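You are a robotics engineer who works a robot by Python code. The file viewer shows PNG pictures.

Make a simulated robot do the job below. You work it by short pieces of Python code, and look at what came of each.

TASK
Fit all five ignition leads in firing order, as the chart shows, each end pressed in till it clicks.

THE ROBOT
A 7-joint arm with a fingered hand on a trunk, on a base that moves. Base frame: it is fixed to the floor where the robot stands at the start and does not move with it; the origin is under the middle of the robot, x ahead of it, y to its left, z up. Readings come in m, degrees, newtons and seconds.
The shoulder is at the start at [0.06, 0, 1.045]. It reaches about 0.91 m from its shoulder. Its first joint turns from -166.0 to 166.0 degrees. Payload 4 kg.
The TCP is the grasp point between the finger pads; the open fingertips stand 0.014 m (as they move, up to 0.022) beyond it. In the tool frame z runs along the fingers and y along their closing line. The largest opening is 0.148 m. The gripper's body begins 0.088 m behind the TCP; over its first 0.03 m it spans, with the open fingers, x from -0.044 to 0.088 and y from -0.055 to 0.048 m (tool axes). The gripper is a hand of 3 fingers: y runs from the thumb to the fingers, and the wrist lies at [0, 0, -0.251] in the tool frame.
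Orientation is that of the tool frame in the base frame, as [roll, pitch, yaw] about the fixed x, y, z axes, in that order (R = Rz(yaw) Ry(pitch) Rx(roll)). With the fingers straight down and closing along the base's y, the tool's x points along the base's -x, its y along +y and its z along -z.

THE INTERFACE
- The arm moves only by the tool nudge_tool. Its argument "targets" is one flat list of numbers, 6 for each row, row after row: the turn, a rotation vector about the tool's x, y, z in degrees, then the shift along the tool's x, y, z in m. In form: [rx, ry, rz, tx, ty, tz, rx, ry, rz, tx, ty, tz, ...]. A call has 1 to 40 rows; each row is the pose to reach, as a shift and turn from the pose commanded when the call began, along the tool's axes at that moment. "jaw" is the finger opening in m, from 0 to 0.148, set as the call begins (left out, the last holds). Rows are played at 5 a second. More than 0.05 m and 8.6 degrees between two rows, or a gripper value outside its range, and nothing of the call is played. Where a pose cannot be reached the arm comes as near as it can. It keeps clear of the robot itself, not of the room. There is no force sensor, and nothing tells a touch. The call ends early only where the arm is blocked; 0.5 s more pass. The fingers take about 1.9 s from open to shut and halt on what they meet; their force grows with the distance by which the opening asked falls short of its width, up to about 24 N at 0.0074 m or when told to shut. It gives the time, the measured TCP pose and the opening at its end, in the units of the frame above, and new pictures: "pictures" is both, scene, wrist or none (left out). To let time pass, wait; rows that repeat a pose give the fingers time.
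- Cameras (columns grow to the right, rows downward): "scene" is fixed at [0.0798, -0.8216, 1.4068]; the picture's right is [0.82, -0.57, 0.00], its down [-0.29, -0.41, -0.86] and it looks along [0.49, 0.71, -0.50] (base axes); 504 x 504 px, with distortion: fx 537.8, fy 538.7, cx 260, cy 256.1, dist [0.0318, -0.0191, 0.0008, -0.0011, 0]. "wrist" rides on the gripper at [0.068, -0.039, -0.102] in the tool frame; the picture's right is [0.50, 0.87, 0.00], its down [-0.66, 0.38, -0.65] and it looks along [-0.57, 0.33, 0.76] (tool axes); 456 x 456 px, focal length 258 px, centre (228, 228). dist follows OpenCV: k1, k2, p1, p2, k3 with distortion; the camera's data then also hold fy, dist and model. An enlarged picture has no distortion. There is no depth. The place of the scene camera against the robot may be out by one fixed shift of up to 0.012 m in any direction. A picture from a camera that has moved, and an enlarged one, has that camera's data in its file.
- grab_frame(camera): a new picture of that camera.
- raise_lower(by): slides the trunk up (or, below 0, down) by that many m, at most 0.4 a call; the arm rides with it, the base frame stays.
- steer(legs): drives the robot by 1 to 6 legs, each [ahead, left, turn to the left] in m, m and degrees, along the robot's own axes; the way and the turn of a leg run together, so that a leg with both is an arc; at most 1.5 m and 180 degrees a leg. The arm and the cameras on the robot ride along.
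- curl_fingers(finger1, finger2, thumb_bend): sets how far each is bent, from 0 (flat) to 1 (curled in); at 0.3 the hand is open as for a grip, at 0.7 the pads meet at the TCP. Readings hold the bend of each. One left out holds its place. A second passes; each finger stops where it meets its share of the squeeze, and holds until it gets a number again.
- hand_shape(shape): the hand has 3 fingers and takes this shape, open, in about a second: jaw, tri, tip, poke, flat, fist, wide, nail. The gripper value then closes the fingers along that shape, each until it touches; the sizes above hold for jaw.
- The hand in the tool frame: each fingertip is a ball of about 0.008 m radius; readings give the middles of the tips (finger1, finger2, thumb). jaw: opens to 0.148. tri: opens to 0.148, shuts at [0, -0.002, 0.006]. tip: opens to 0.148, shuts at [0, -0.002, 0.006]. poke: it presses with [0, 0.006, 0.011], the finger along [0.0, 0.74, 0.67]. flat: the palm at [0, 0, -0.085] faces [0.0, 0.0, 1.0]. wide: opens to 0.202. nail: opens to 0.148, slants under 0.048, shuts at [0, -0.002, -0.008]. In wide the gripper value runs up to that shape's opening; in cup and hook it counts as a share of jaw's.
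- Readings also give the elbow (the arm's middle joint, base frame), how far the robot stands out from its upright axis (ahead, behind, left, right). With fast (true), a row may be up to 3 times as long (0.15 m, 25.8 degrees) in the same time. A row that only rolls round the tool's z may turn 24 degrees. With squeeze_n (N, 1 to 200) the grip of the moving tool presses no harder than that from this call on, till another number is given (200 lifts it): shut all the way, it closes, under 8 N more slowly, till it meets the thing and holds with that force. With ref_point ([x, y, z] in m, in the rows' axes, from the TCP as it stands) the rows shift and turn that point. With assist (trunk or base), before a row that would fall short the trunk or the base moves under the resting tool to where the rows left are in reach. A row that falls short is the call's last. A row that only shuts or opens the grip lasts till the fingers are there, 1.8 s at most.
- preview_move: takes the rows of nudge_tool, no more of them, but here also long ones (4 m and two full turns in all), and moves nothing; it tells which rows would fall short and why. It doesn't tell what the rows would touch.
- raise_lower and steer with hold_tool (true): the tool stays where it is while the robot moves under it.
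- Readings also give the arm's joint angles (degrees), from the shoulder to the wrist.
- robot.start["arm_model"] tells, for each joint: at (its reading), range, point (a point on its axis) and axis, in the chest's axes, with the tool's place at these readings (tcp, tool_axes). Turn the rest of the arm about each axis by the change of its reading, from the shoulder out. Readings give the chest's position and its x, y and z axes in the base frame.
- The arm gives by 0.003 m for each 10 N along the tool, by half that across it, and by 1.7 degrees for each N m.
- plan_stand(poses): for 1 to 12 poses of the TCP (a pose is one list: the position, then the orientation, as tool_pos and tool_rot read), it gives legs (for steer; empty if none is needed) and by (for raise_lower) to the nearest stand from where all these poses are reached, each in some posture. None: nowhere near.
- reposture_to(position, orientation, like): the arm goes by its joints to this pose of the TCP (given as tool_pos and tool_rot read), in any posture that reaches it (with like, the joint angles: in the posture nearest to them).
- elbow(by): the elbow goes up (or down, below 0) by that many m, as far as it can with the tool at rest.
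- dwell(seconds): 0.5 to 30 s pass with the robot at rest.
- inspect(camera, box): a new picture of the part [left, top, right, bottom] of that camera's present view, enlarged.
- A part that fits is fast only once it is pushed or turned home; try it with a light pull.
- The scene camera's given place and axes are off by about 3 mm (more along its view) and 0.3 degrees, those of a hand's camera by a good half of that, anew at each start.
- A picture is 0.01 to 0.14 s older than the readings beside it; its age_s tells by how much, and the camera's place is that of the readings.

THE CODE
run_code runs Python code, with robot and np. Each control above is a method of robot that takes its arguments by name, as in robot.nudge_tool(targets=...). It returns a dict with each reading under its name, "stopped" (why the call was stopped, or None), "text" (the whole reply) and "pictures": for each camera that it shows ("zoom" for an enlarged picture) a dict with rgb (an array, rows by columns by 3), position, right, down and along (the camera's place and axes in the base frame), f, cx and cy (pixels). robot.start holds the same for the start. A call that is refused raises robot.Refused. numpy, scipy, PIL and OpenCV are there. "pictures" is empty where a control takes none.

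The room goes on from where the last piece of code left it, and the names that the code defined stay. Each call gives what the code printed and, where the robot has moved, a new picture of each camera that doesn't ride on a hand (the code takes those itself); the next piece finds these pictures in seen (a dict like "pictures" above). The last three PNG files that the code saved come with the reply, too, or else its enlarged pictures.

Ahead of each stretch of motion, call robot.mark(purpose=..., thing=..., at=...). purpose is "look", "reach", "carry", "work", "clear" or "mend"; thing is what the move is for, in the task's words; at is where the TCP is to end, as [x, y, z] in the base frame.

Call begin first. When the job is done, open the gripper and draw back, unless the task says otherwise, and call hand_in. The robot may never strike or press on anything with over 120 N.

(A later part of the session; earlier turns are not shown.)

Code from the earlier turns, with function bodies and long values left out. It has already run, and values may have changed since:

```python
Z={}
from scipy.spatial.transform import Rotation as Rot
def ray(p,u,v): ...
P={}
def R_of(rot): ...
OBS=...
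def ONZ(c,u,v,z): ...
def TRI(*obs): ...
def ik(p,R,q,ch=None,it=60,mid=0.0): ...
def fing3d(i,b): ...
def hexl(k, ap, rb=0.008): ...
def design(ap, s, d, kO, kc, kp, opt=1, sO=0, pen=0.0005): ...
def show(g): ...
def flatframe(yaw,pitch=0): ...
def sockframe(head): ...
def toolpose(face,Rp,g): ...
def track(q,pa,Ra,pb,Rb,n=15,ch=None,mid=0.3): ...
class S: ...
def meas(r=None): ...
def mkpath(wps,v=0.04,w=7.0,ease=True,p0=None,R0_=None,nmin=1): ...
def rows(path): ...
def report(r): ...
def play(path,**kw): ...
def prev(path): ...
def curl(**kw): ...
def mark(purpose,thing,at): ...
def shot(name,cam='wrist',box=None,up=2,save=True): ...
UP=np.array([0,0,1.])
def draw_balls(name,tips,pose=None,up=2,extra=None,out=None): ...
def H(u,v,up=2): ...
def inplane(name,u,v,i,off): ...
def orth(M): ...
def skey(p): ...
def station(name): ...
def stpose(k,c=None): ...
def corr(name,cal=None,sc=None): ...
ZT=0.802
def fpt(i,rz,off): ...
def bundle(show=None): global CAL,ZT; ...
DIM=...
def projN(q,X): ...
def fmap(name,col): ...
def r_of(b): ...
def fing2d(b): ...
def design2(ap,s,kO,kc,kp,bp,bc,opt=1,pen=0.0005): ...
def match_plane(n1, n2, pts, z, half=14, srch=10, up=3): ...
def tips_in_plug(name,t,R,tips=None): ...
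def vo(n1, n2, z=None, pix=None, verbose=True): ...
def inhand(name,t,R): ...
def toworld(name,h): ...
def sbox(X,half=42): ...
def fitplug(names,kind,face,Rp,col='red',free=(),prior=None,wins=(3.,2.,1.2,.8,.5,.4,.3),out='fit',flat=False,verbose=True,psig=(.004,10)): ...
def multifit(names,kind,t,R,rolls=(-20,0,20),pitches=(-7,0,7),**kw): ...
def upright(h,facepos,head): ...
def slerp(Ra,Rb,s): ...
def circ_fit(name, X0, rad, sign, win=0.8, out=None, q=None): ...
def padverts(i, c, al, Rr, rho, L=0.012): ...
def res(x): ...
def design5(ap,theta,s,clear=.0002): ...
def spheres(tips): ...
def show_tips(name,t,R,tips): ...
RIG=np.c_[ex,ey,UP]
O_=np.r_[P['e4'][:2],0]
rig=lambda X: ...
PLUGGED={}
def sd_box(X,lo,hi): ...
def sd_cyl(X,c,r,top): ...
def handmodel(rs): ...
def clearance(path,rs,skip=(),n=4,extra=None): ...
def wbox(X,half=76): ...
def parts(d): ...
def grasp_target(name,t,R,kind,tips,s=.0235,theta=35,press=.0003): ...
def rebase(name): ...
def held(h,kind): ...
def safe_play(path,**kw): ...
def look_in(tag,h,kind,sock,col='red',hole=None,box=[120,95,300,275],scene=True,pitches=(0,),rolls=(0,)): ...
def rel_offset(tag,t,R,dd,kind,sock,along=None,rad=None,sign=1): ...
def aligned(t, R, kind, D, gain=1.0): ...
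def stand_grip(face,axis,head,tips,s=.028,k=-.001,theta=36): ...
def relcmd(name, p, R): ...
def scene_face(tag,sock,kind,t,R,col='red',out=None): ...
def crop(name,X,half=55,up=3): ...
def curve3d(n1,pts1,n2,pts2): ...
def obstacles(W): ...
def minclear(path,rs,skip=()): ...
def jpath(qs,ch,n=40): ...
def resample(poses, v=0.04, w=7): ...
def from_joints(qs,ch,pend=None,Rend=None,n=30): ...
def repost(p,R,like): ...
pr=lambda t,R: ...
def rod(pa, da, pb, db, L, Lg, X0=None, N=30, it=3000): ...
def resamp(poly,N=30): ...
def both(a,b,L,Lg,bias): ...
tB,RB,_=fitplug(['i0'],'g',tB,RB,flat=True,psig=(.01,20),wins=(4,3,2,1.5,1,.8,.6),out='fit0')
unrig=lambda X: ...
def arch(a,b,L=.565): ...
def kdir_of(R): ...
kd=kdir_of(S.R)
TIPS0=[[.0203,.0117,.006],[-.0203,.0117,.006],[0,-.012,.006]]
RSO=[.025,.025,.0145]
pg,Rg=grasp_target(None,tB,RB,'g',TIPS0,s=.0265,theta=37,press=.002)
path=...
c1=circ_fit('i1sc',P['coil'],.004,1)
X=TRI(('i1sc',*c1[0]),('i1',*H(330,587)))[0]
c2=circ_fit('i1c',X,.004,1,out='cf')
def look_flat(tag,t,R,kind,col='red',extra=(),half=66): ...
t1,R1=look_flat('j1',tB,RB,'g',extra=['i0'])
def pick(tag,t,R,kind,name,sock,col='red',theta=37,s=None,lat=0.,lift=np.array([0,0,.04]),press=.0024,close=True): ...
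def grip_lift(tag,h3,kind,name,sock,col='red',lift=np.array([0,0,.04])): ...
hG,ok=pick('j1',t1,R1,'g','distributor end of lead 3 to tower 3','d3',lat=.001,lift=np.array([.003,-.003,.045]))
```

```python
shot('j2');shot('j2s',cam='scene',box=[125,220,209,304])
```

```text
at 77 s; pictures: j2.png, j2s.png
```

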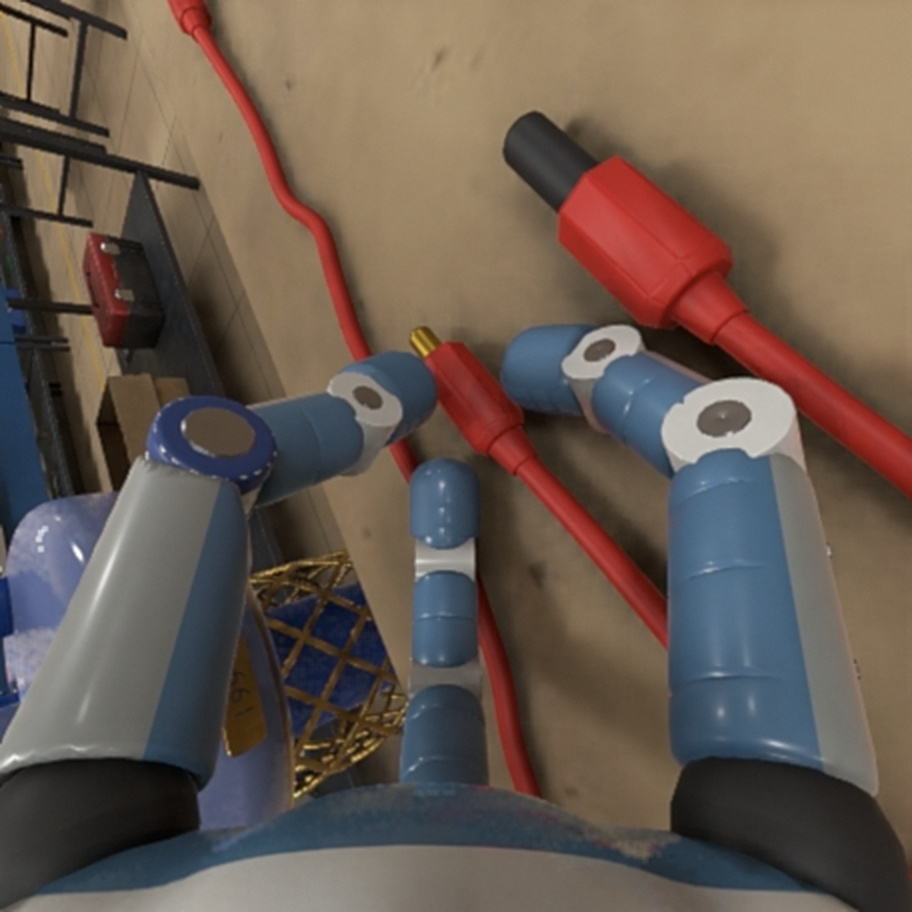

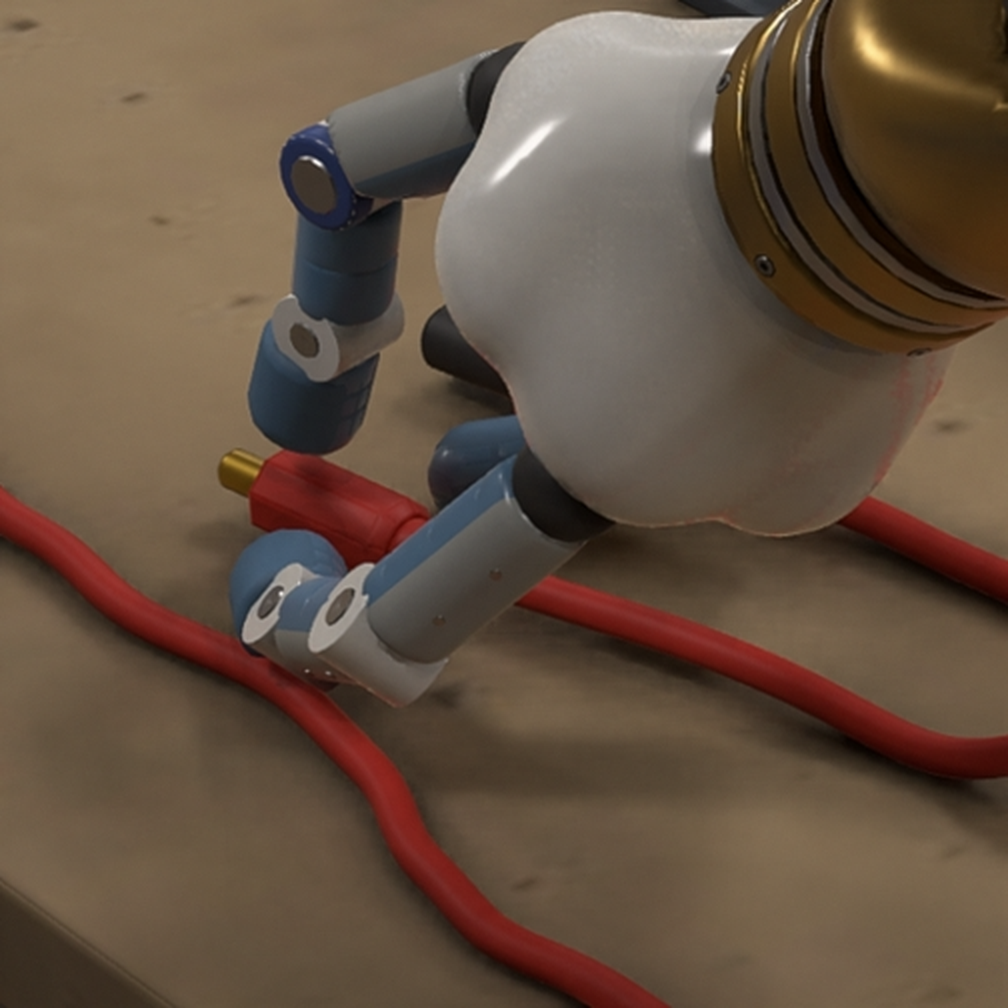

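```python
t3,R3=toworld('j1bz',hG)
Rp=flatframe(110.4);mid=S.p+S.R@spheres(S.last['fingertips'])[:2].mean(0);Q=Rot.from_rotvec(Rp[:,1]*np.radians(7)).as_matrix()
pc=mid+Q@(S.p-mid)-.0026*UP-.001*Rp[:,1];Rc=Q@S.R;print(Rc[:,2])
r=safe_play(mkpath([(pc,Rc)],v=.005,w=4))
shot('j3bz',box=[140,130,292,282],save=False)
t3,R3,_=fitplug(['j3bz'],'g',t3,R3,out='fit0');T=show_tips('j3bz',t3,R3,r['fingertips']);h3=inhand('j3bz',t3,R3)
if T[:2,2].mean()<1.7: hG=grip_lift('j3',h3,'g','distributor end of lead 3 to tower 3','d3',lift=np.array([.003,-.003,.045]))
```

```text
[-0.257   0.6741 -0.6925]
t 78.7 stopped None tcp [0.452  0.1001 0.8219] err mm [ 1.4 -0.4 -0.5] rot err [-0.08  0.28 -0.35] q [-1.3, 46.3, -12.8, 104.0, 51.3, 70.9, 24.0] bend [0.62, 0.62, 0.68] chest z 1.0443
face [0.4439 0.1227 0.8086] axis [-0.3596  0.9327  0.0289] yaw 111.1 {} inl [(102, 114)] score 94.3 scene off [0. 0.]
pad centres in plug frame mm [[-27.6, -21.5, -1.0], [-27.6, 23.4, -0.8], [-8.2, 1.1, 18.7]]
t 79.9 stopped None tcp [0.4508 0.1007 0.8205] err mm [ 0.2  0.2 -1.9] rot err [ 0.09  0.13 -0.35] q [-1.3, 46.3, -12.7, 104.2, 51.5, 70.7, 23.6] bend [0.62, 0.73, 0.68] chest z 1.0443
tips [[0.0202, 0.0086, 0.0077], [-0.0054, -0.0004, -0.0012], [0.0, -0.0121, 0.0061]] opening 0.014
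t 81.4 stopped None tcp [0.4538 0.0994 0.8672] err mm [ 0.2  1.9 -0.2] rot err [ 0.09  0.13 -0.35] q [-1.7, 40.6, -13.6, 104.0, 49.0, 74.7, 28.1] bend [0.62, 0.73, 0.67] chest z 1.0443
[[0.0202, 0.0086, 0.0077], [-0.0054, -0.0004, -0.0012], [0.0, -0.0121, 0.0061]]
alts [(46, [-19.0, -20.6, -16.4]), (37, [-17.5, -16.2, -5.9]), (34, [-16.0, -1.7, -3.7])]
face [0.4472 0.1192 0.8503] axis [-0.055   0.8686  0.4924] yaw 93.6 {} inl [(48, 79), (6, 8)] score 51.9 scene off [ 0.  -0.1]
pad centres in plug frame mm [[-13.1, -27.0, 4.1], [-13.9, -7.2, 24.2], [5.7, -6.5, 22.0]]
in hand [ 0.0009 -0.0025  0.0274] [ 0.2542 -0.931   0.2619] theta 74.8
at 83 s; pictures: scene, fit0.png, fit.png
```

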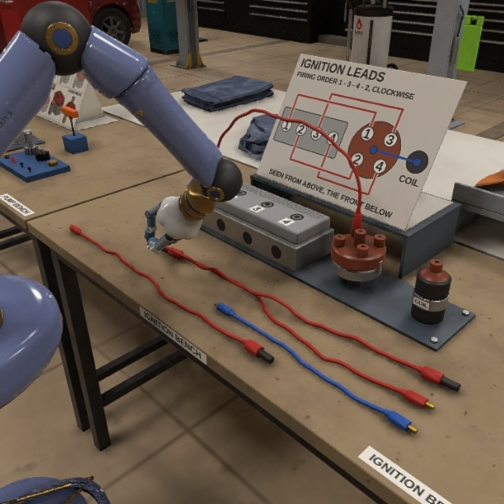

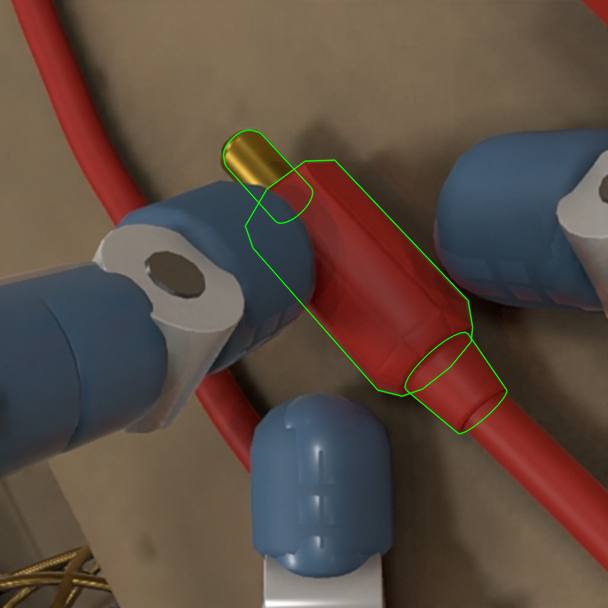

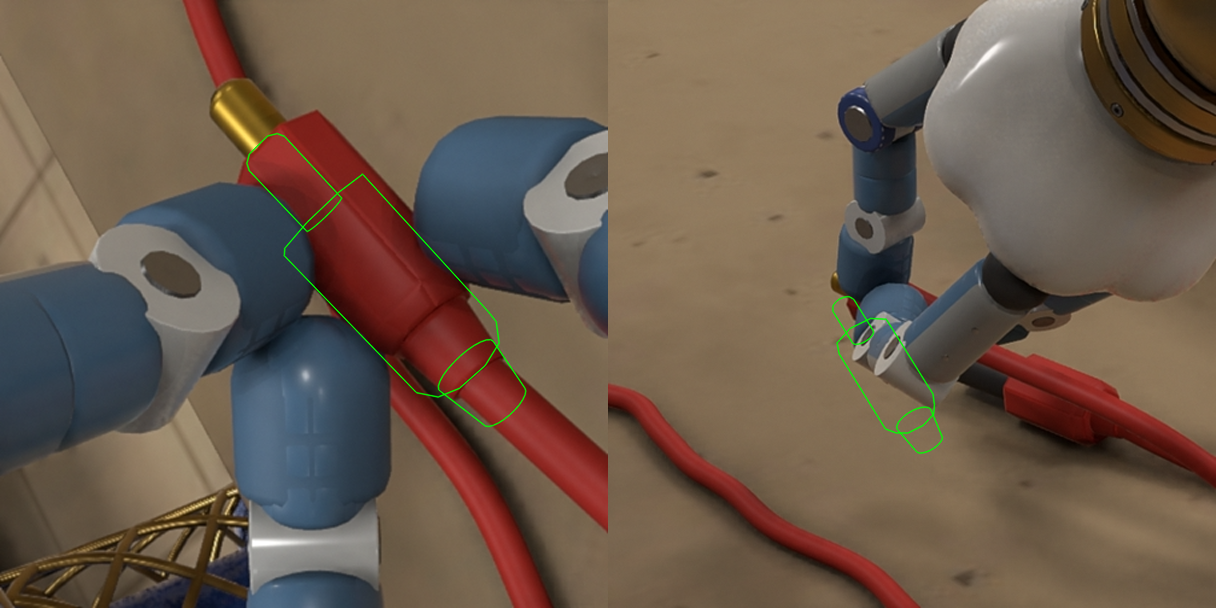

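```python
def init_from_px(name,tip,rel,kind,dtip,scale=608):
    q=corr(name);k=Z[name]['rgb'].shape[0]/scale;L=DIM[kind]['Lp']+DIM[kind]['Lb']+.009
    c,d1=ray(q,tip[0]*k,tip[1]*k);_,d2=ray(q,rel[0]*k,rel[1]*k);X=c+d1*dtip;b=d2@(X-c);disc=b*b-(dtip**2-L*L)
    out=[]
    for sg in (-1,1):
        if disc<0 and sg>0: break
        Y=c+d2*(b+sg*np.sqrt(max(disc,0)));a=(X-Y)/np.linalg.norm(X-Y);l=np.cross(UP,a);l/=np.linalg.norm(l);out.append((X-a*DIM[kind]['Lp'],np.c_[a,l,np.cross(a,l)]))
    return out
L=[]
for dt in (.135,.145,.155):
    t_,R_=init_from_px('j3cz',(228,92),(462,368),'g',dt)[0]
    for ro in (-15,0,15):
        try: L.append(fitplug(['j3cz','j3cs'],'g',t_,R_@Rot.from_euler('x',ro,degrees=True).as_matrix(),out=None,verbose=False,psig=(.008,15)))
        except Exception as e: print(e)
L.sort(key=lambda o:-o[2]['score']);print([round(o[2]['score']) for o in L])
t4,R4,_=fitplug(['j3cz','j3cs'],'g',L[0][0],L[0][1],wins=(.8,.5,.3));show_tips('j3cz',t4,R4,S.last['fingertips']);hG=inhand('j3cz',t4,R4);print(hG[0],hG[1][:,0])
shot('j4')
```

```text
[99, 99, 89, 71, 71, 63, 25, 21, 14]
face [0.4518 0.1258 0.8591] axis [-0.3081  0.949   0.0673] yaw 108.0 {} inl [(80, 99), (24, 27)] score 94.1 scene off [ 1.1 -0.4]
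pad centres in plug frame mm [[-27.6, -12.0, -8.2], [-28.4, 8.4, 11.2], [-10.2, 2.3, 16.1]]
[ 0.0075 -0.012   0.0246] [ 0.0456 -0.7371  0.6743]
at 86 s; pictures: fit.png, j4.png
```

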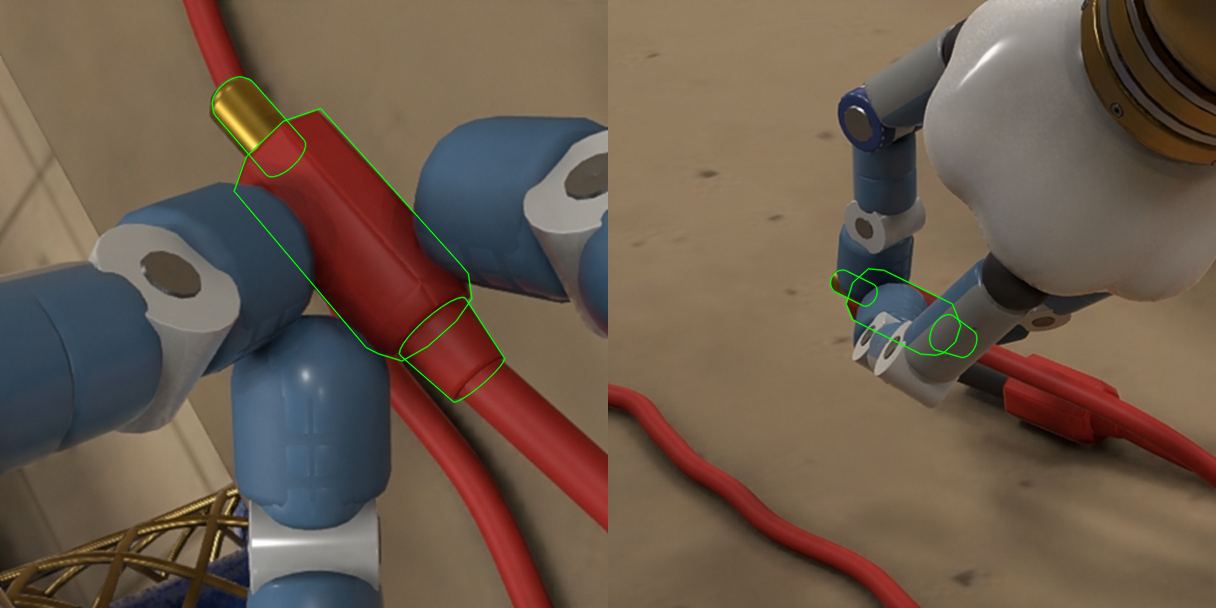

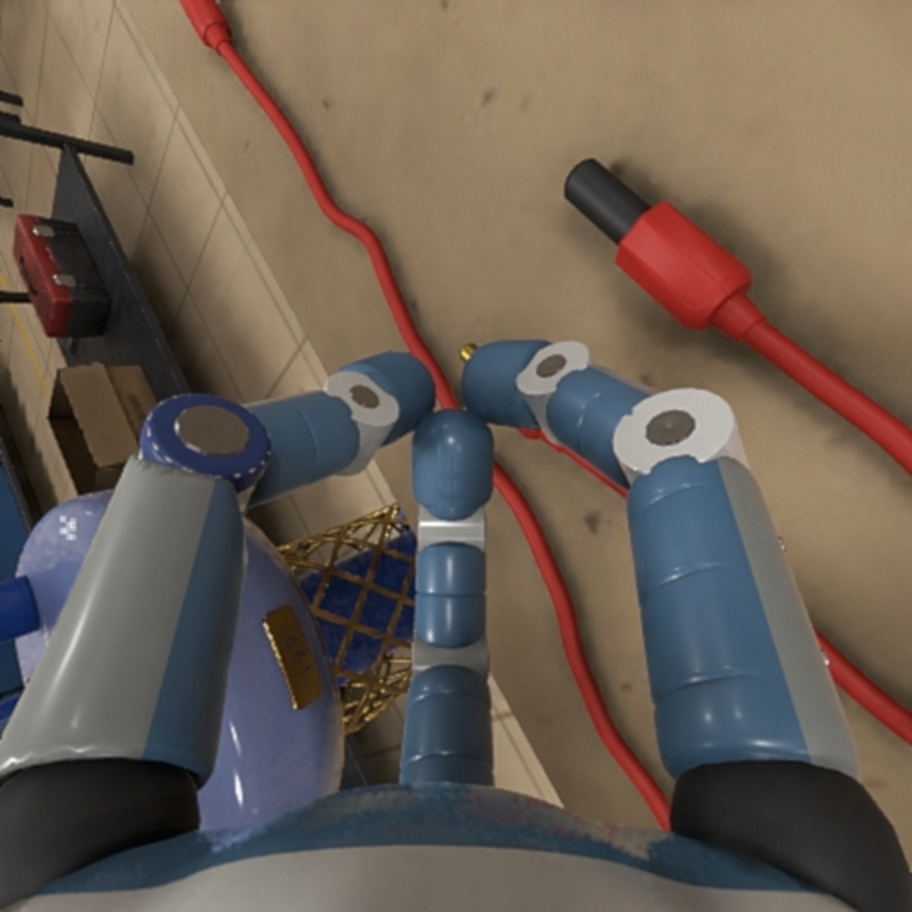

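```python
mark('mend','distributor end of lead 3',np.array([.45,.10,.822]))
r=curl(finger1=0.622,finger2=0.622,thumb_bend=0.683)
shot('k1');shot('k1s',cam='scene',box=[125,220,209,304])
```

```text
t 87.3 stopped None tcp [0.4539 0.0995 0.8669] err mm [-0.   0.8 -0.5] rot err [-0.02 -0.   -0.01] q [-1.7, 40.7, -13.6, 104.0, 49.1, 74.7, 28.1] bend [0.62, 0.62, 0.67] chest z 1.0443
tips [[0.0184, 0.0112, 0.0061], [-0.0184, 0.0119, 0.0058], [0.0, -0.0121, 0.0061]] opening 0.0151
at 87 s; pictures: scene, k1.png, k1s.png
```

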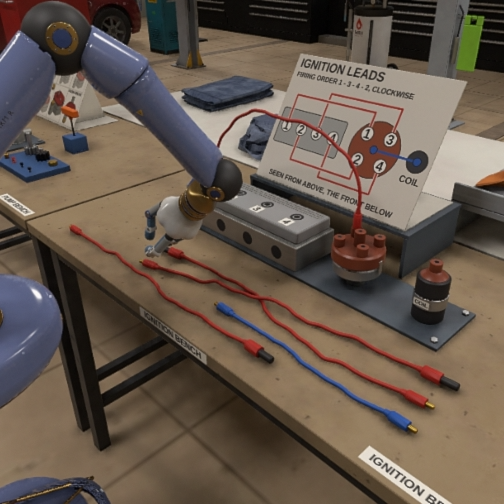

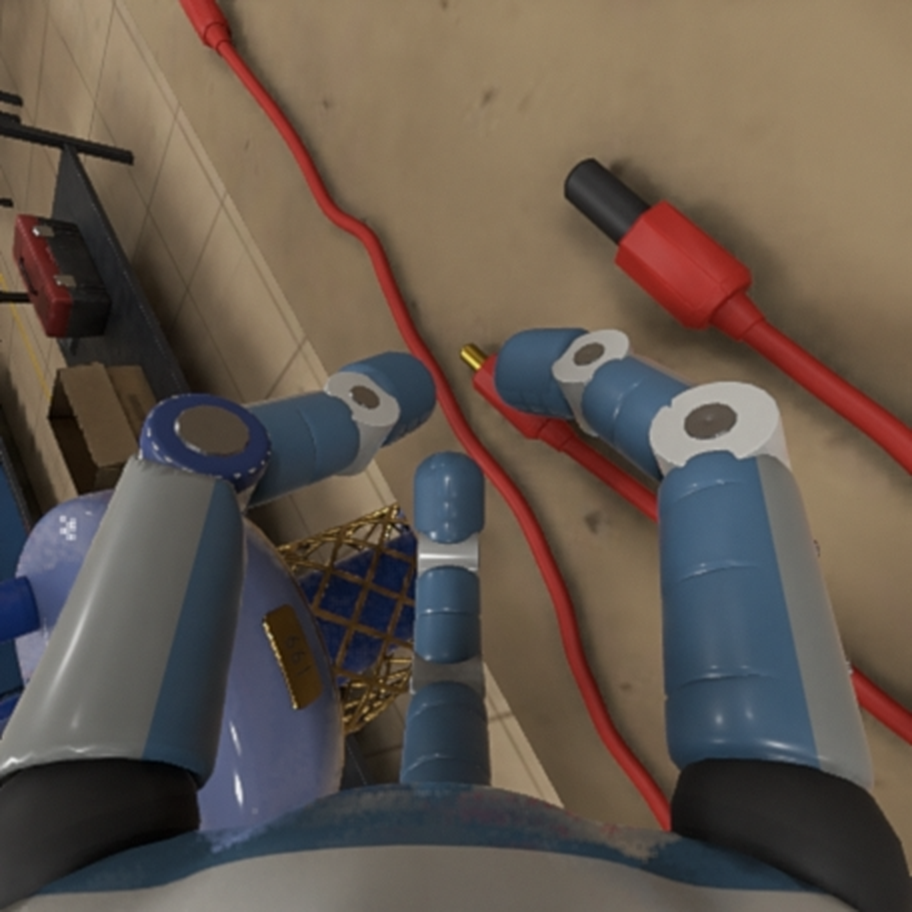

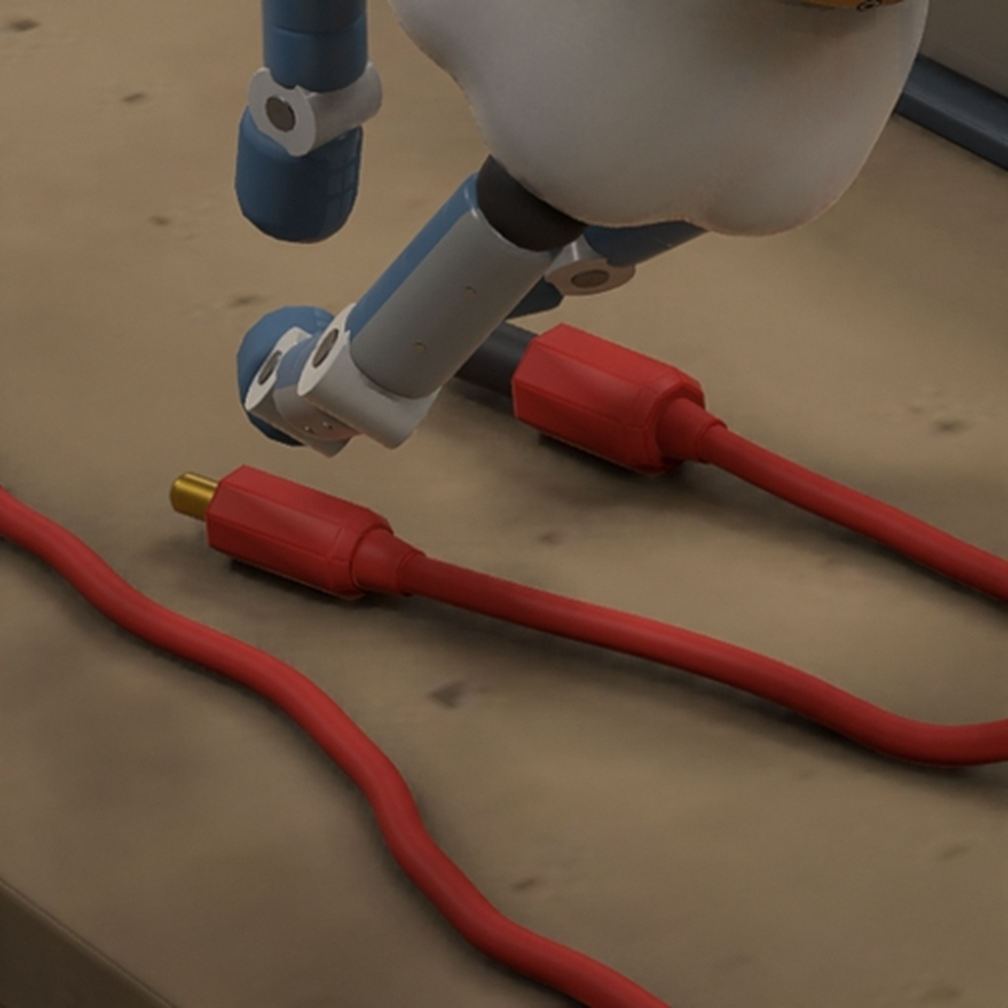

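```python
shot('k1z',box=[200,150,320,270],save=False)
pr=lambda t,R:[((t+R@[-.012,0,0])[2]-ZT-.008)/.0004,R[2,0]/np.radians(1.5)]
t1,R1,_=fitplug(['k1s'],'g',ONZ('k1s',*H(228,508),ZT+.008),flatframe(113),flat=True,psig=(.01,20),wins=(4,3,2,1.5,1,.8,.6),out=None)
t1,R1,_=multifit(['k1z','k1s'],'g',t1,R1,rolls=(-15,0,15),pitches=(0,),prior=pr,psig=(.006,10));print('roll',np.degrees(np.arcsin(R1[2,1])))
Rp=flatframe(np.degrees(np.arctan2(R1[1,0],R1[0,0])))
for uv in [(50,540),(120,605),(200,645),(280,685),(340,740),(390,800),(430,875),(480,925)]:
    print(np.round(Rp.T@(ONZ('k1s',*H(*uv),ZT+.0036)-t1)*1000,1))
print('C plug',[np.round(Rp.T@(ONZ('k1s',*H(*uv),ZT+.0098)-t1)*1000,1) for uv in [(535,378),(668,418),(715,440)]])
```

```text
face [0.4358 0.1231 0.8082] axis [-0.4083  0.9128  0.002 ] yaw 114.1 {} inl [(84, 90)] score 79.1 scene off [0. 0.]
alts [(167, [0.4, -0.9, 1.0]), (166, [0.5, -0.9, 1.0]), (151, [-8.0, -1.2, 1.1])]
face [0.4346 0.1223 0.8088] axis [-0.4236  0.9057  0.0173] yaw 115.1 {} inl [(86, 100), (88, 93)] score 165.6 scene off [ 0.7 -0.2]
roll 0.5478171550558723
[27.3 17.4 -4.9]
[ 1.7 27.9 -4.9]
[-19.1  31.   -4.9]
[-39.6  34.1  -4.9]
[-59.7  42.4  -4.9]
[-78.9  52.5  -4.9]
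[-98.8  66.5  -4.9]
[-115.    73.7   -4.9]
C plug [array([-18.4, -62.7,   1.3]), array([-48.5, -63.2,   1.3]), array([-60.7, -61.1,   1.3])]
at 87 s; pictures: fit.png
```

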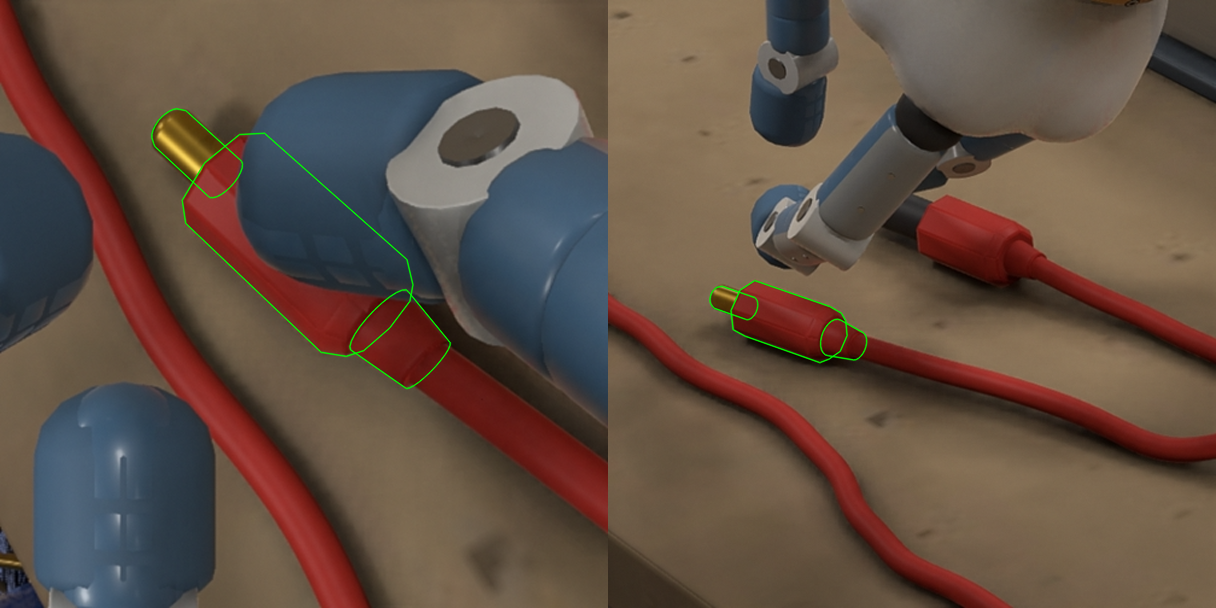

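```python
tips=S.last['fingertips']
pg,Rg=grasp_target(None,t1,R1,'g',tips,s=.026,theta=42,press=.0017)
lat=Rp[:,1]
Rg2=Rot.from_euler('z',-2.5,degrees=True).as_matrix()@Rg
pc,Rc=relcmd('k1z',pg,Rg);_,Rc2=relcmd('k1z',pg,Rg2)
path=mkpath([(pc-.001*lat+.02*UP,Rc),(pc-.002*lat+.0065*UP,Rc)],v=.012,w=4)+[(pc-.0055*lat+.004*UP,Rc),(pc-.009*lat+.001*UP,Rc2),(pc-.0065*lat,Rc2)]
r=safe_play(path)
def look_low(tag,t,R,kind,col='red'):
    shot(tag+'z',box=[140,130,292,282],save=False)
    t3,R3,_=multifit([tag+'z'],kind,t,R,col=col,rolls=(-15,0,15),pitches=(0,),psig=(.006,6),wins=(4,3,2,1.2,.8,.5,.3))
    T=show_tips(tag+'z',t3,R3,S.last['fingertips']);p,Rt=stpose(station(tag+'z'));print('pad heights over bench',((p+spheres(S.last['fingertips'])@Rt.T)[:2,2]-ZT)*1000,'plug centre',((t3-R3[:,0]*.015)[2]-ZT)*1000,'roll %.1f'%np.degrees(np.arcsin(R3[2,1])))
    return t3,R3,inhand(tag+'z',t3,R3),T
t3,R3,h3,T=look_low('k2',t1-.0065*lat,R1,'g');shot('k2')
```

```text
t 89.6 stopped None tcp [0.452  0.1017 0.8211] err mm [ 1.5 -2.1 -1.3] rot err [-0.36  0.07  0.03] q [-0.4, 47.6, -11.6, 102.0, 50.0, 72.8, 23.8] bend [0.62, 0.62, 0.67] chest z 1.0443
alts [(99, [1.3, 0.9, -1.6]), (98, [1.0, 1.0, -1.5]), (84, [-10.5, 5.9, 2.3])]
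face [0.4383 0.1228 0.8079] axis [-0.3992  0.9169  0.001 ] yaw 113.5 {} inl [(106, 109)] score 98.5 scene off [0. 0.]
pad centres in plug frame mm [[-27.8, -24.0, 0.8], [-27.8, 16.6, -0.3], [-10.0, -3.9, 19.6]]
pad heights over bench [7.6064 7.6689] plug centre 7.5231311667900425 roll 1.7
at 90 s; pictures: scene, fit.png, k2.png
```

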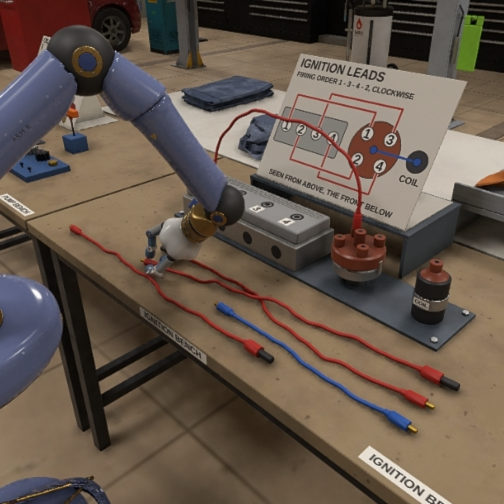

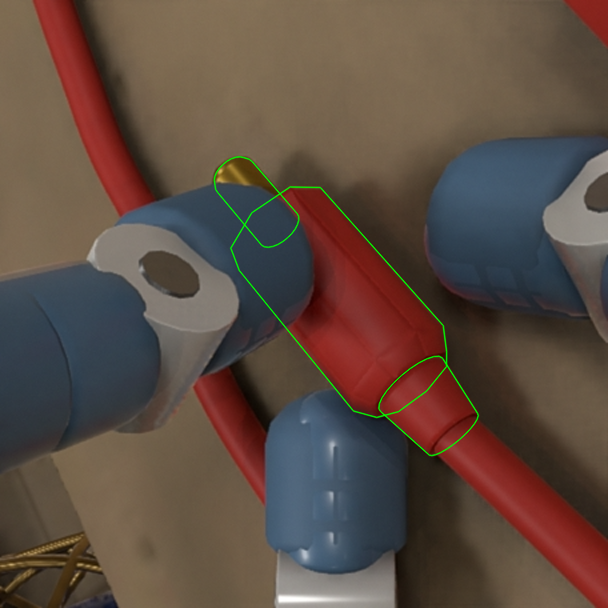

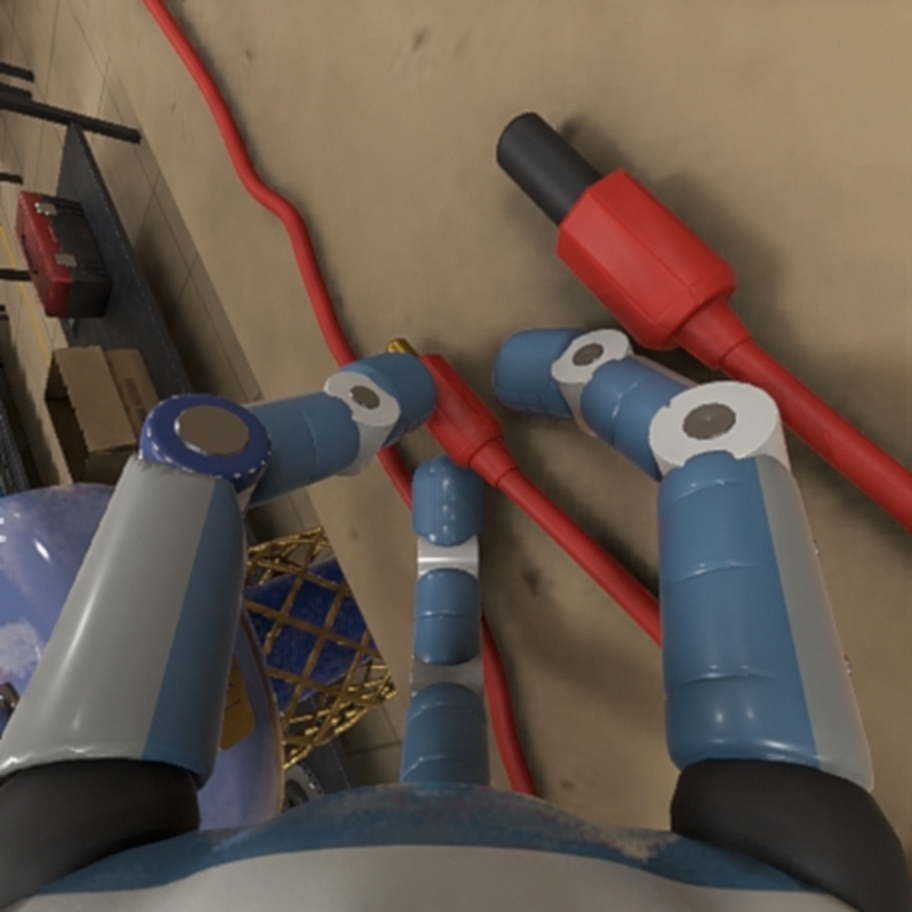

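```python
def grip_lift(tag,h3,kind,name,sock,col='red',lift=np.array([0,0,.04])):
    r=curl(finger1=0.74,finger2=0.74)
    f=np.array(r['fingertips']);r1,r2=np.hypot(*f[0,:2]),np.hypot(*f[1,:2])
    if abs(r1-r2)>.0035 or max(r1,r2)>(.0175 if kind=='g' else .0205): print('UNEVEN',r1,r2);shot(tag+'u',box=[140,130,292,282]);return None
    mark('carry',name,P[sock]+.02*UP)
    r=safe_play(mkpath([(S.p+lift,S.R)],v=0.018));print(r['fingertips'])
    shot(tag+'cz',box=[140,130,292,282],save=False);shot(tag+'cs',cam='scene',box=sbox(S.p),save=False)
    t4,R4,_=multifit([tag+'cz',tag+'cs'],kind,*toworld(tag+'cz',h3),rolls=(0,),pitches=(0,9),col=col);show_tips(tag+'cz',t4,R4,r['fingertips']);h4=inhand(tag+'cz',t4,R4)
    print('in hand',h4[0],h4[1][:,0],'theta %.1f'%np.degrees(np.arccos(h4[1][2,0])));rebase(tag+'cz');return h4
Rp=flatframe(113.5)
r=safe_play([(S.p+Rp@np.array([.0015,.002,.0004]),S.R)])
h3=(h3[0]-S.R.T@Rp@np.array([.0015,.002,.0004])+S.R.T@Rp@np.array([.001,-.0017,.001]),h3[1])
hG=grip_lift('k3',h3,'g','distributor end of lead 3 to tower 3','d3',lift=np.array([.005,-.004,.045]))
```

```text
t 90.1 stopped None tcp [0.4489 0.1025 0.8224] err mm [ 0.8 -1.9 -0.4] rot err [-0.45  0.03  0.03] q [-0.5, 47.2, -11.6, 102.7, 50.1, 72.5, 23.6] bend [0.62, 0.62, 0.67] chest z 1.0443
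t 91.3 stopped None tcp [0.4489 0.1026 0.8224] err mm [ 0.8 -1.8 -0.4] rot err [-0.45  0.03  0.03] q [-0.5, 47.2, -11.6, 102.7, 50.1, 72.5, 23.6] bend [0.67, 0.66, 0.69] chest z 1.0443
tips [[0.0142, 0.0046, 0.0058], [-0.0139, 0.0052, 0.0065], [0.0004, -0.0107, 0.007]] opening 0.0046
t 92.6 stopped None tcp [0.4541 0.0986 0.8656] err mm [ 1.  -1.8 -2.2] rot err [-0.45  0.03  0.03] q [-0.7, 42.0, -12.4, 102.3, 47.9, 76.5, 27.5] bend [0.67, 0.66, 0.7] chest z 1.0443
[[0.0142, 0.0046, 0.0058], [-0.0139, 0.0052, 0.0065], [0.0004, -0.0107, 0.007]]
alts [(88, [-8.3, 1.2, 1.1]), (42, [16.9, 10.6, -1.7])]
face [0.4424 0.1221 0.8541] axis [-0.4148  0.9096 -0.0231] yaw 114.5 {} inl [(60, 69), (34, 41)] score 87.7 scene off [-0.4 -0.8]
pad centres in plug frame mm [[-27.5, -14.5, -0.9], [-26.1, 13.2, 1.9], [-12.2, -3.0, 15.8]]
in hand [-0.0015 -0.0091  0.0277] [-0.0338 -0.6557  0.7542] theta 41.0
at 94 s; pictures: scene, fit.png
```

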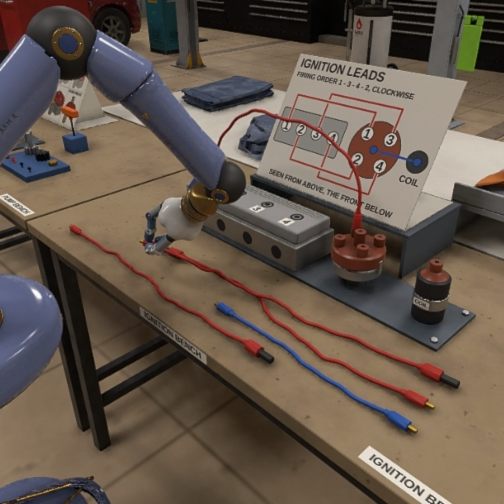

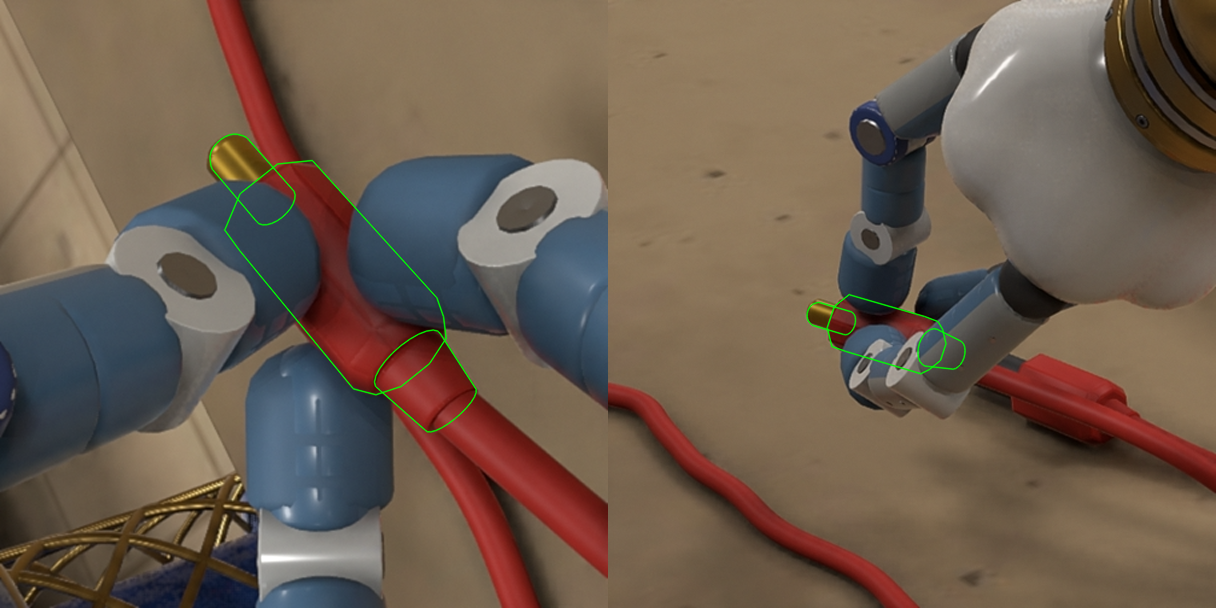

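```python
RSH=[.0162,.0162,.013]
for HEAD in (0,10,20,28):
    pseat,R1=upright(hG,P['d3'],HEAD);print(HEAD,np.round(ik(pseat+.025*UP,R1,[10,50,-10,60,20,40,-20],np.array(S.last['chest position']))[0]));clearance([(pseat,R1)],RSH,skip=('d3',),n=5)
HEAD=18
p1,R1=upright(hG,P['d3']+UP*(.0133+.008),HEAD);pseat,_=upright(hG,P['d3'],HEAD)
path=mkpath([(np.array([.495,.045,.985]),slerp(S.R,R1,.35)),(np.array([.62,-.16,1.045]),slerp(S.R,R1,.8)),(p1+np.array([-.025,-.008,.03]),R1),(p1,R1)],v=.03,w=6)
clearance(path,RSH,extra=held(hG,'g'),n=5);prev(path+[(pseat-.01*UP,R1)])
```

```text
0 [ 21.  47.   1.  66.  27.  31. -37.]
clearance [('dc', np.float64(-1.0), 'f3.0', 0), ('lead d1', np.float64(4.9), 'f1.1', 0), ('cable 1', np.float64(5.8), 'f1.2', 0), ('d4', np.float64(8.7), 'f3.0', 0), ('plug d1', np.float64(11.2), 'f1.0', 0)]
10 [ 27.  51.   7.  60.  28.  38. -49.]
clearance [('dc', np.float64(3.7), 'f3.0', 0), ('d4', np.float64(7.9), 'f3.0', 0), ('lead d1', np.float64(9.7), 'f1.1', 0), ('plug d1', np.float64(11.8), 'f1.0', 0), ('cable 1', np.float64(12.5), 'f1.2', 0)]
20 [ 31.  55.  11.  51.  27.  47. -58.]
clearance [('dc', np.float64(7.8), 'f3.0', 0), ('d4', np.float64(8.0), 'f3.0', 0), ('plug d1', np.float64(13.7), 'f1.0', 0), ('lead d1', np.float64(14.7), 'f1.1', 0), ('cable 1', np.float64(16.3), 'f1.0', 0)]
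28 [ 32.  61.  13.  40.  26.  57. -63.]
clearance [('d4', np.float64(8.9), 'f3.0', 0), ('dc', np.float64(10.5), 'f3.0', 0), ('plug d1', np.float64(16.0), 'f1.0', 0), ('lead d1', np.float64(17.4), 'f1.0', 0), ('cable 1', np.float64(18.8), 'f1.0', 0)]
clearance [('d3', np.float64(8.0), 'held', 23), ('lead d1', np.float64(14.8), 'f1.0', 23), ('dc', np.float64(18.3), 'f3.0', 23), ('cable 1', np.float64(18.7), 'f1.0', 23), ('plug d1', np.float64(24.1), 'f1.0', 23)]
25 rows: every row is in reach
fingertips at the last pose, as now bent (base frame): [[0.773, -0.2, 0.926], [0.782, -0.223, 0.926], [0.766, -0.213, 0.915]]
at 96 s; pictures: scene
```

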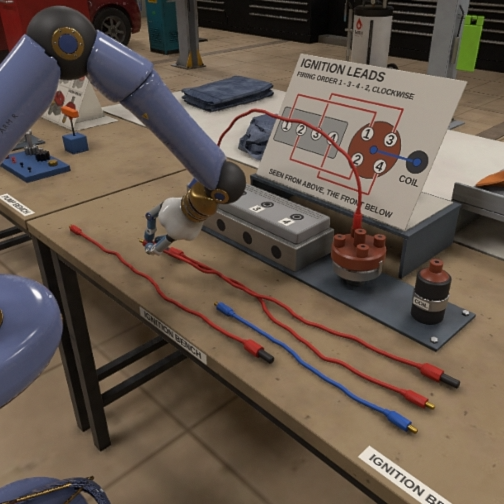

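```python
shot('k4z',box=[140,130,292,282],save=False)
t4,R4,dd=fitplug(['k4z'],'g',*toworld('k4z',hG),wins=(2,1.2,.8,.5,.3),out='fit0');h=inhand('k4z',t4,R4);sl=hG[1].T@(h[0]-hG[0])*1000;print(sl,h[1][:,0],dd['score'])
if np.linalg.norm(sl)<2.5 and dd['score']>45:
    r=safe_play(path);print(r['fingertips'])
    shot('l1')
    t5,R5,h5,dd=look_in('l1',hG,'g','d3',box=[140,115,292,267],pitches=(0,8))
    show_tips('l1z',t5,R5,r['fingertips'])
    D=rel_offset('l1',t5,R5,dd,'g','d3')
```

```text
face [0.4406 0.1226 0.8521] axis [-0.2975  0.9344  0.1959] yaw 107.7 {} inl [(24, 32)] score 21.5 scene off [0. 0.]
[ 1.269   1.6072 -1.7786] [ 0.0833 -0.8031  0.5899] 21.46919485194074
at 96 s; pictures: fit0.png
```

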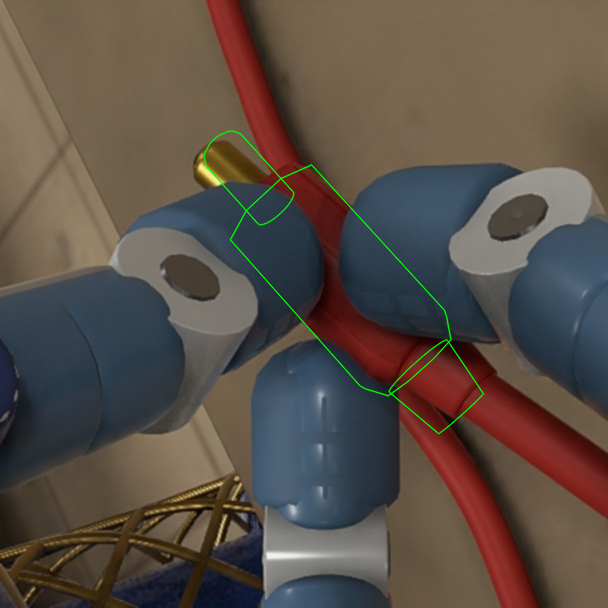

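```python
shot('k4s',cam='scene',box=sbox(S.p),save=False)
print(robot.preview_move(targets=[0,0,0,0,0,0])['text'])
L=[]
for dt in (.15,.16,.17):
    t_,R_=init_from_px('k4z',(208,155),(478,395),'g',dt)[0]
    for ro in (-15,0,15):
        try: L.append(fitplug(['k4z','k4s'],'g',t_,R_@Rot.from_euler('x',ro,degrees=True).as_matrix(),out=None,verbose=False,psig=(.008,15)))
        except Exception as e: print(e)
L.sort(key=lambda o:-o[2]['score']);print([round(o[2]['score']) for o in L])
t4,R4,_=fitplug(['k4z','k4s'],'g',L[0][0],L[0][1],wins=(.8,.5,.3));h=inhand('k4z',t4,R4);print(h[0],h[1][:,0])
tp=np.array(robot.preview_move(targets=[0,0,0,0,0,0])['fingertips at the last pose, as now bent (base frame)']);tl=(tp-S.p)@S.R;print(tl)
show_tips('k4z',t4,R4,tl);shot('k5z',box=[140,130,292,282])
```

```text
every row is in reach
fingertips at the last pose, as now bent (base frame): [[0.463, 0.104, 0.86], [0.441, 0.094, 0.858], [0.449, 0.111, 0.87]]
[62, 61, 59, 56, 55, 51, 38, 36, 32]
face [0.4397 0.1222 0.8518] axis [-0.2948  0.8803  0.3717] yaw 108.5 {} inl [(50, 62), (14, 22)] score 63.2 scene off [0.5 0.3]
[-0.004  -0.0081  0.0301] [ 0.0644 -0.8986  0.4339]
[[ 0.0105  0.0031  0.0055]
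 [-0.0136  0.0052  0.0063]
 [ 0.0002 -0.0122  0.0075]]
pad centres in plug frame mm [[-22.1, -10.0, 19.6], [-25.0, 12.3, 10.0], [-3.2, 3.6, 22.4]]
at 96 s; pictures: scene, fit.png, k5z.png
```

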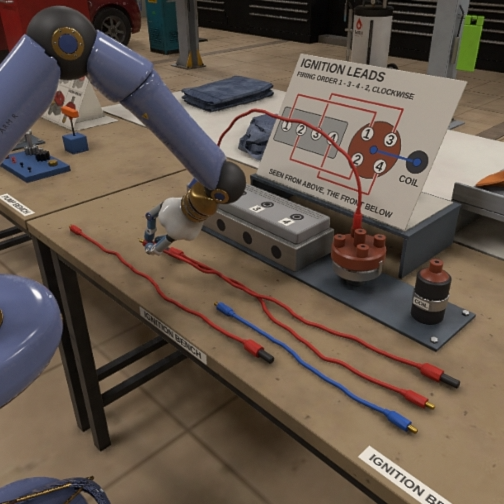

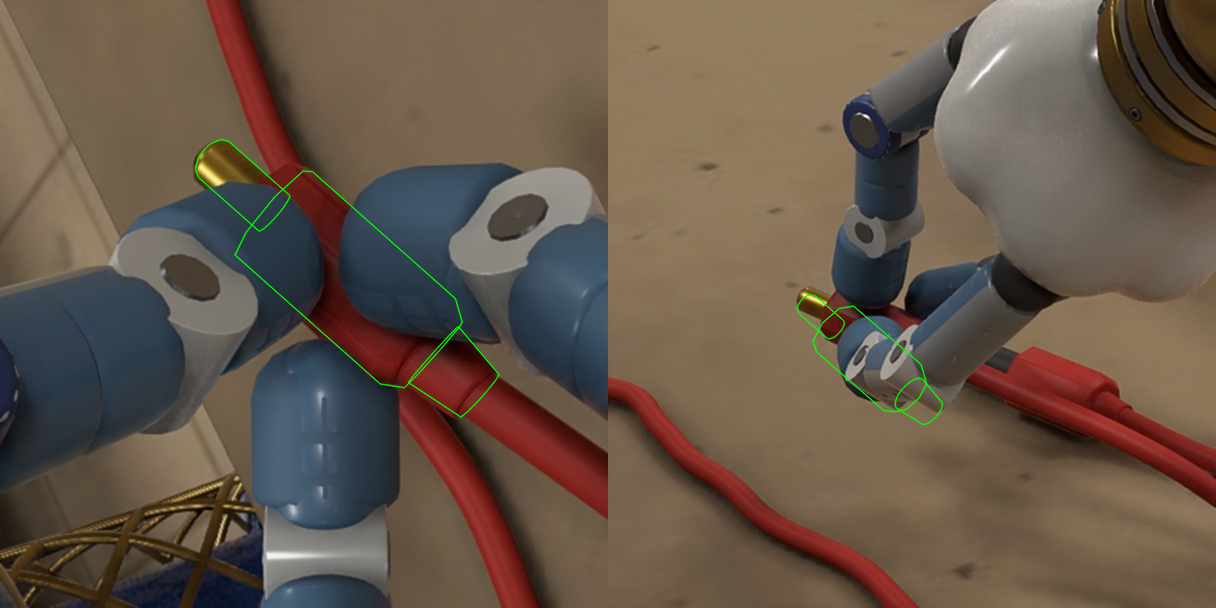

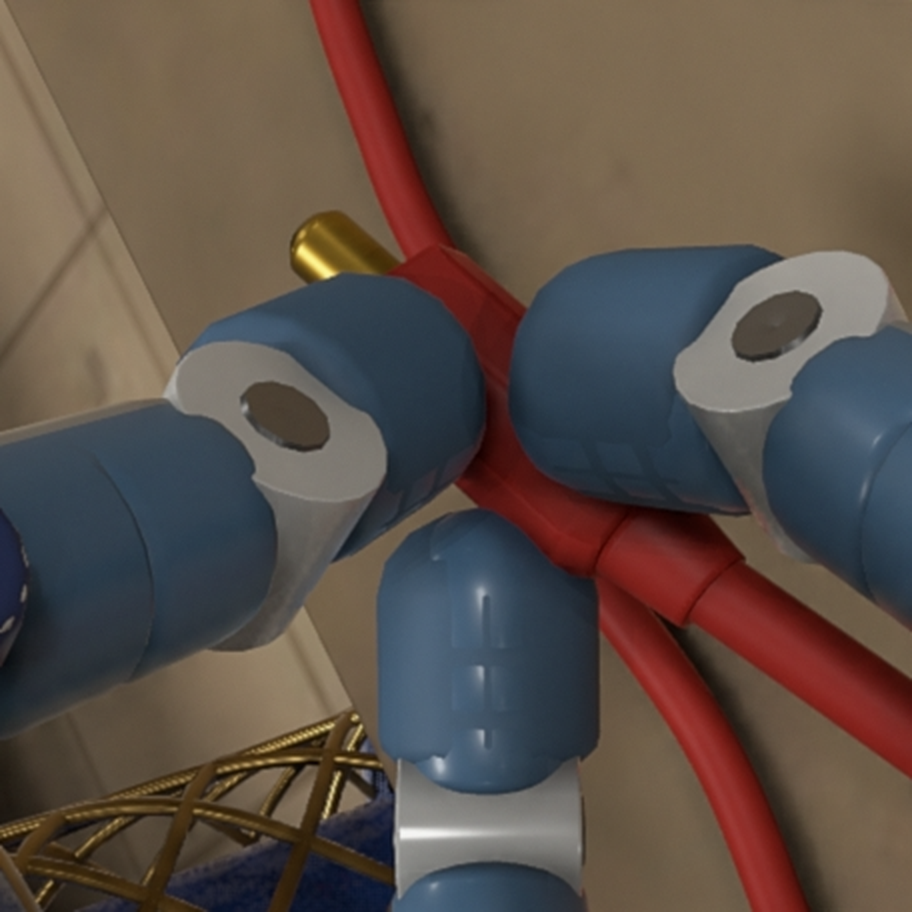

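```python
mark('mend','distributor end of lead 3',S.p-.028*UP)
r=play([(S.p-.02*UP,S.R),(S.p-.028*UP,S.R)]);print(r['fingertips'])
r=curl(finger1=0.626,finger2=0.626,thumb_bend=0.675)
shot('m1');shot('m1s',cam='scene',box=[125,220,209,304])
```

```text
t 96.6 stopped None tcp [0.4552 0.0999 0.838 ] err mm [ 1.1  1.7 -0.1] rot err [0.04 0.01 0.13] q [-0.1, 45.7, -11.6, 101.7, 48.9, 74.2, 25.4] bend [0.69, 0.67, 0.7] chest z 1.0443
[[0.0103, 0.0037, 0.005], [-0.0125, 0.0059, 0.0057], [0.0004, -0.0107, 0.007]]
t 97.8 stopped None tcp [0.4551 0.0998 0.8383] err mm [1.  1.6 0.2] rot err [-0.06 -0.02  0.03] q [-0.2, 45.6, -11.6, 101.8, 48.9, 74.2, 25.4] bend [0.62, 0.62, 0.66] chest z 1.0443
tips [[0.02, 0.0107, 0.0057], [-0.0204, 0.0108, 0.0053], [-0.0003, -0.0137, 0.0063]] opening 0.0172
at 98 s; pictures: scene, m1.png, m1s.png
```

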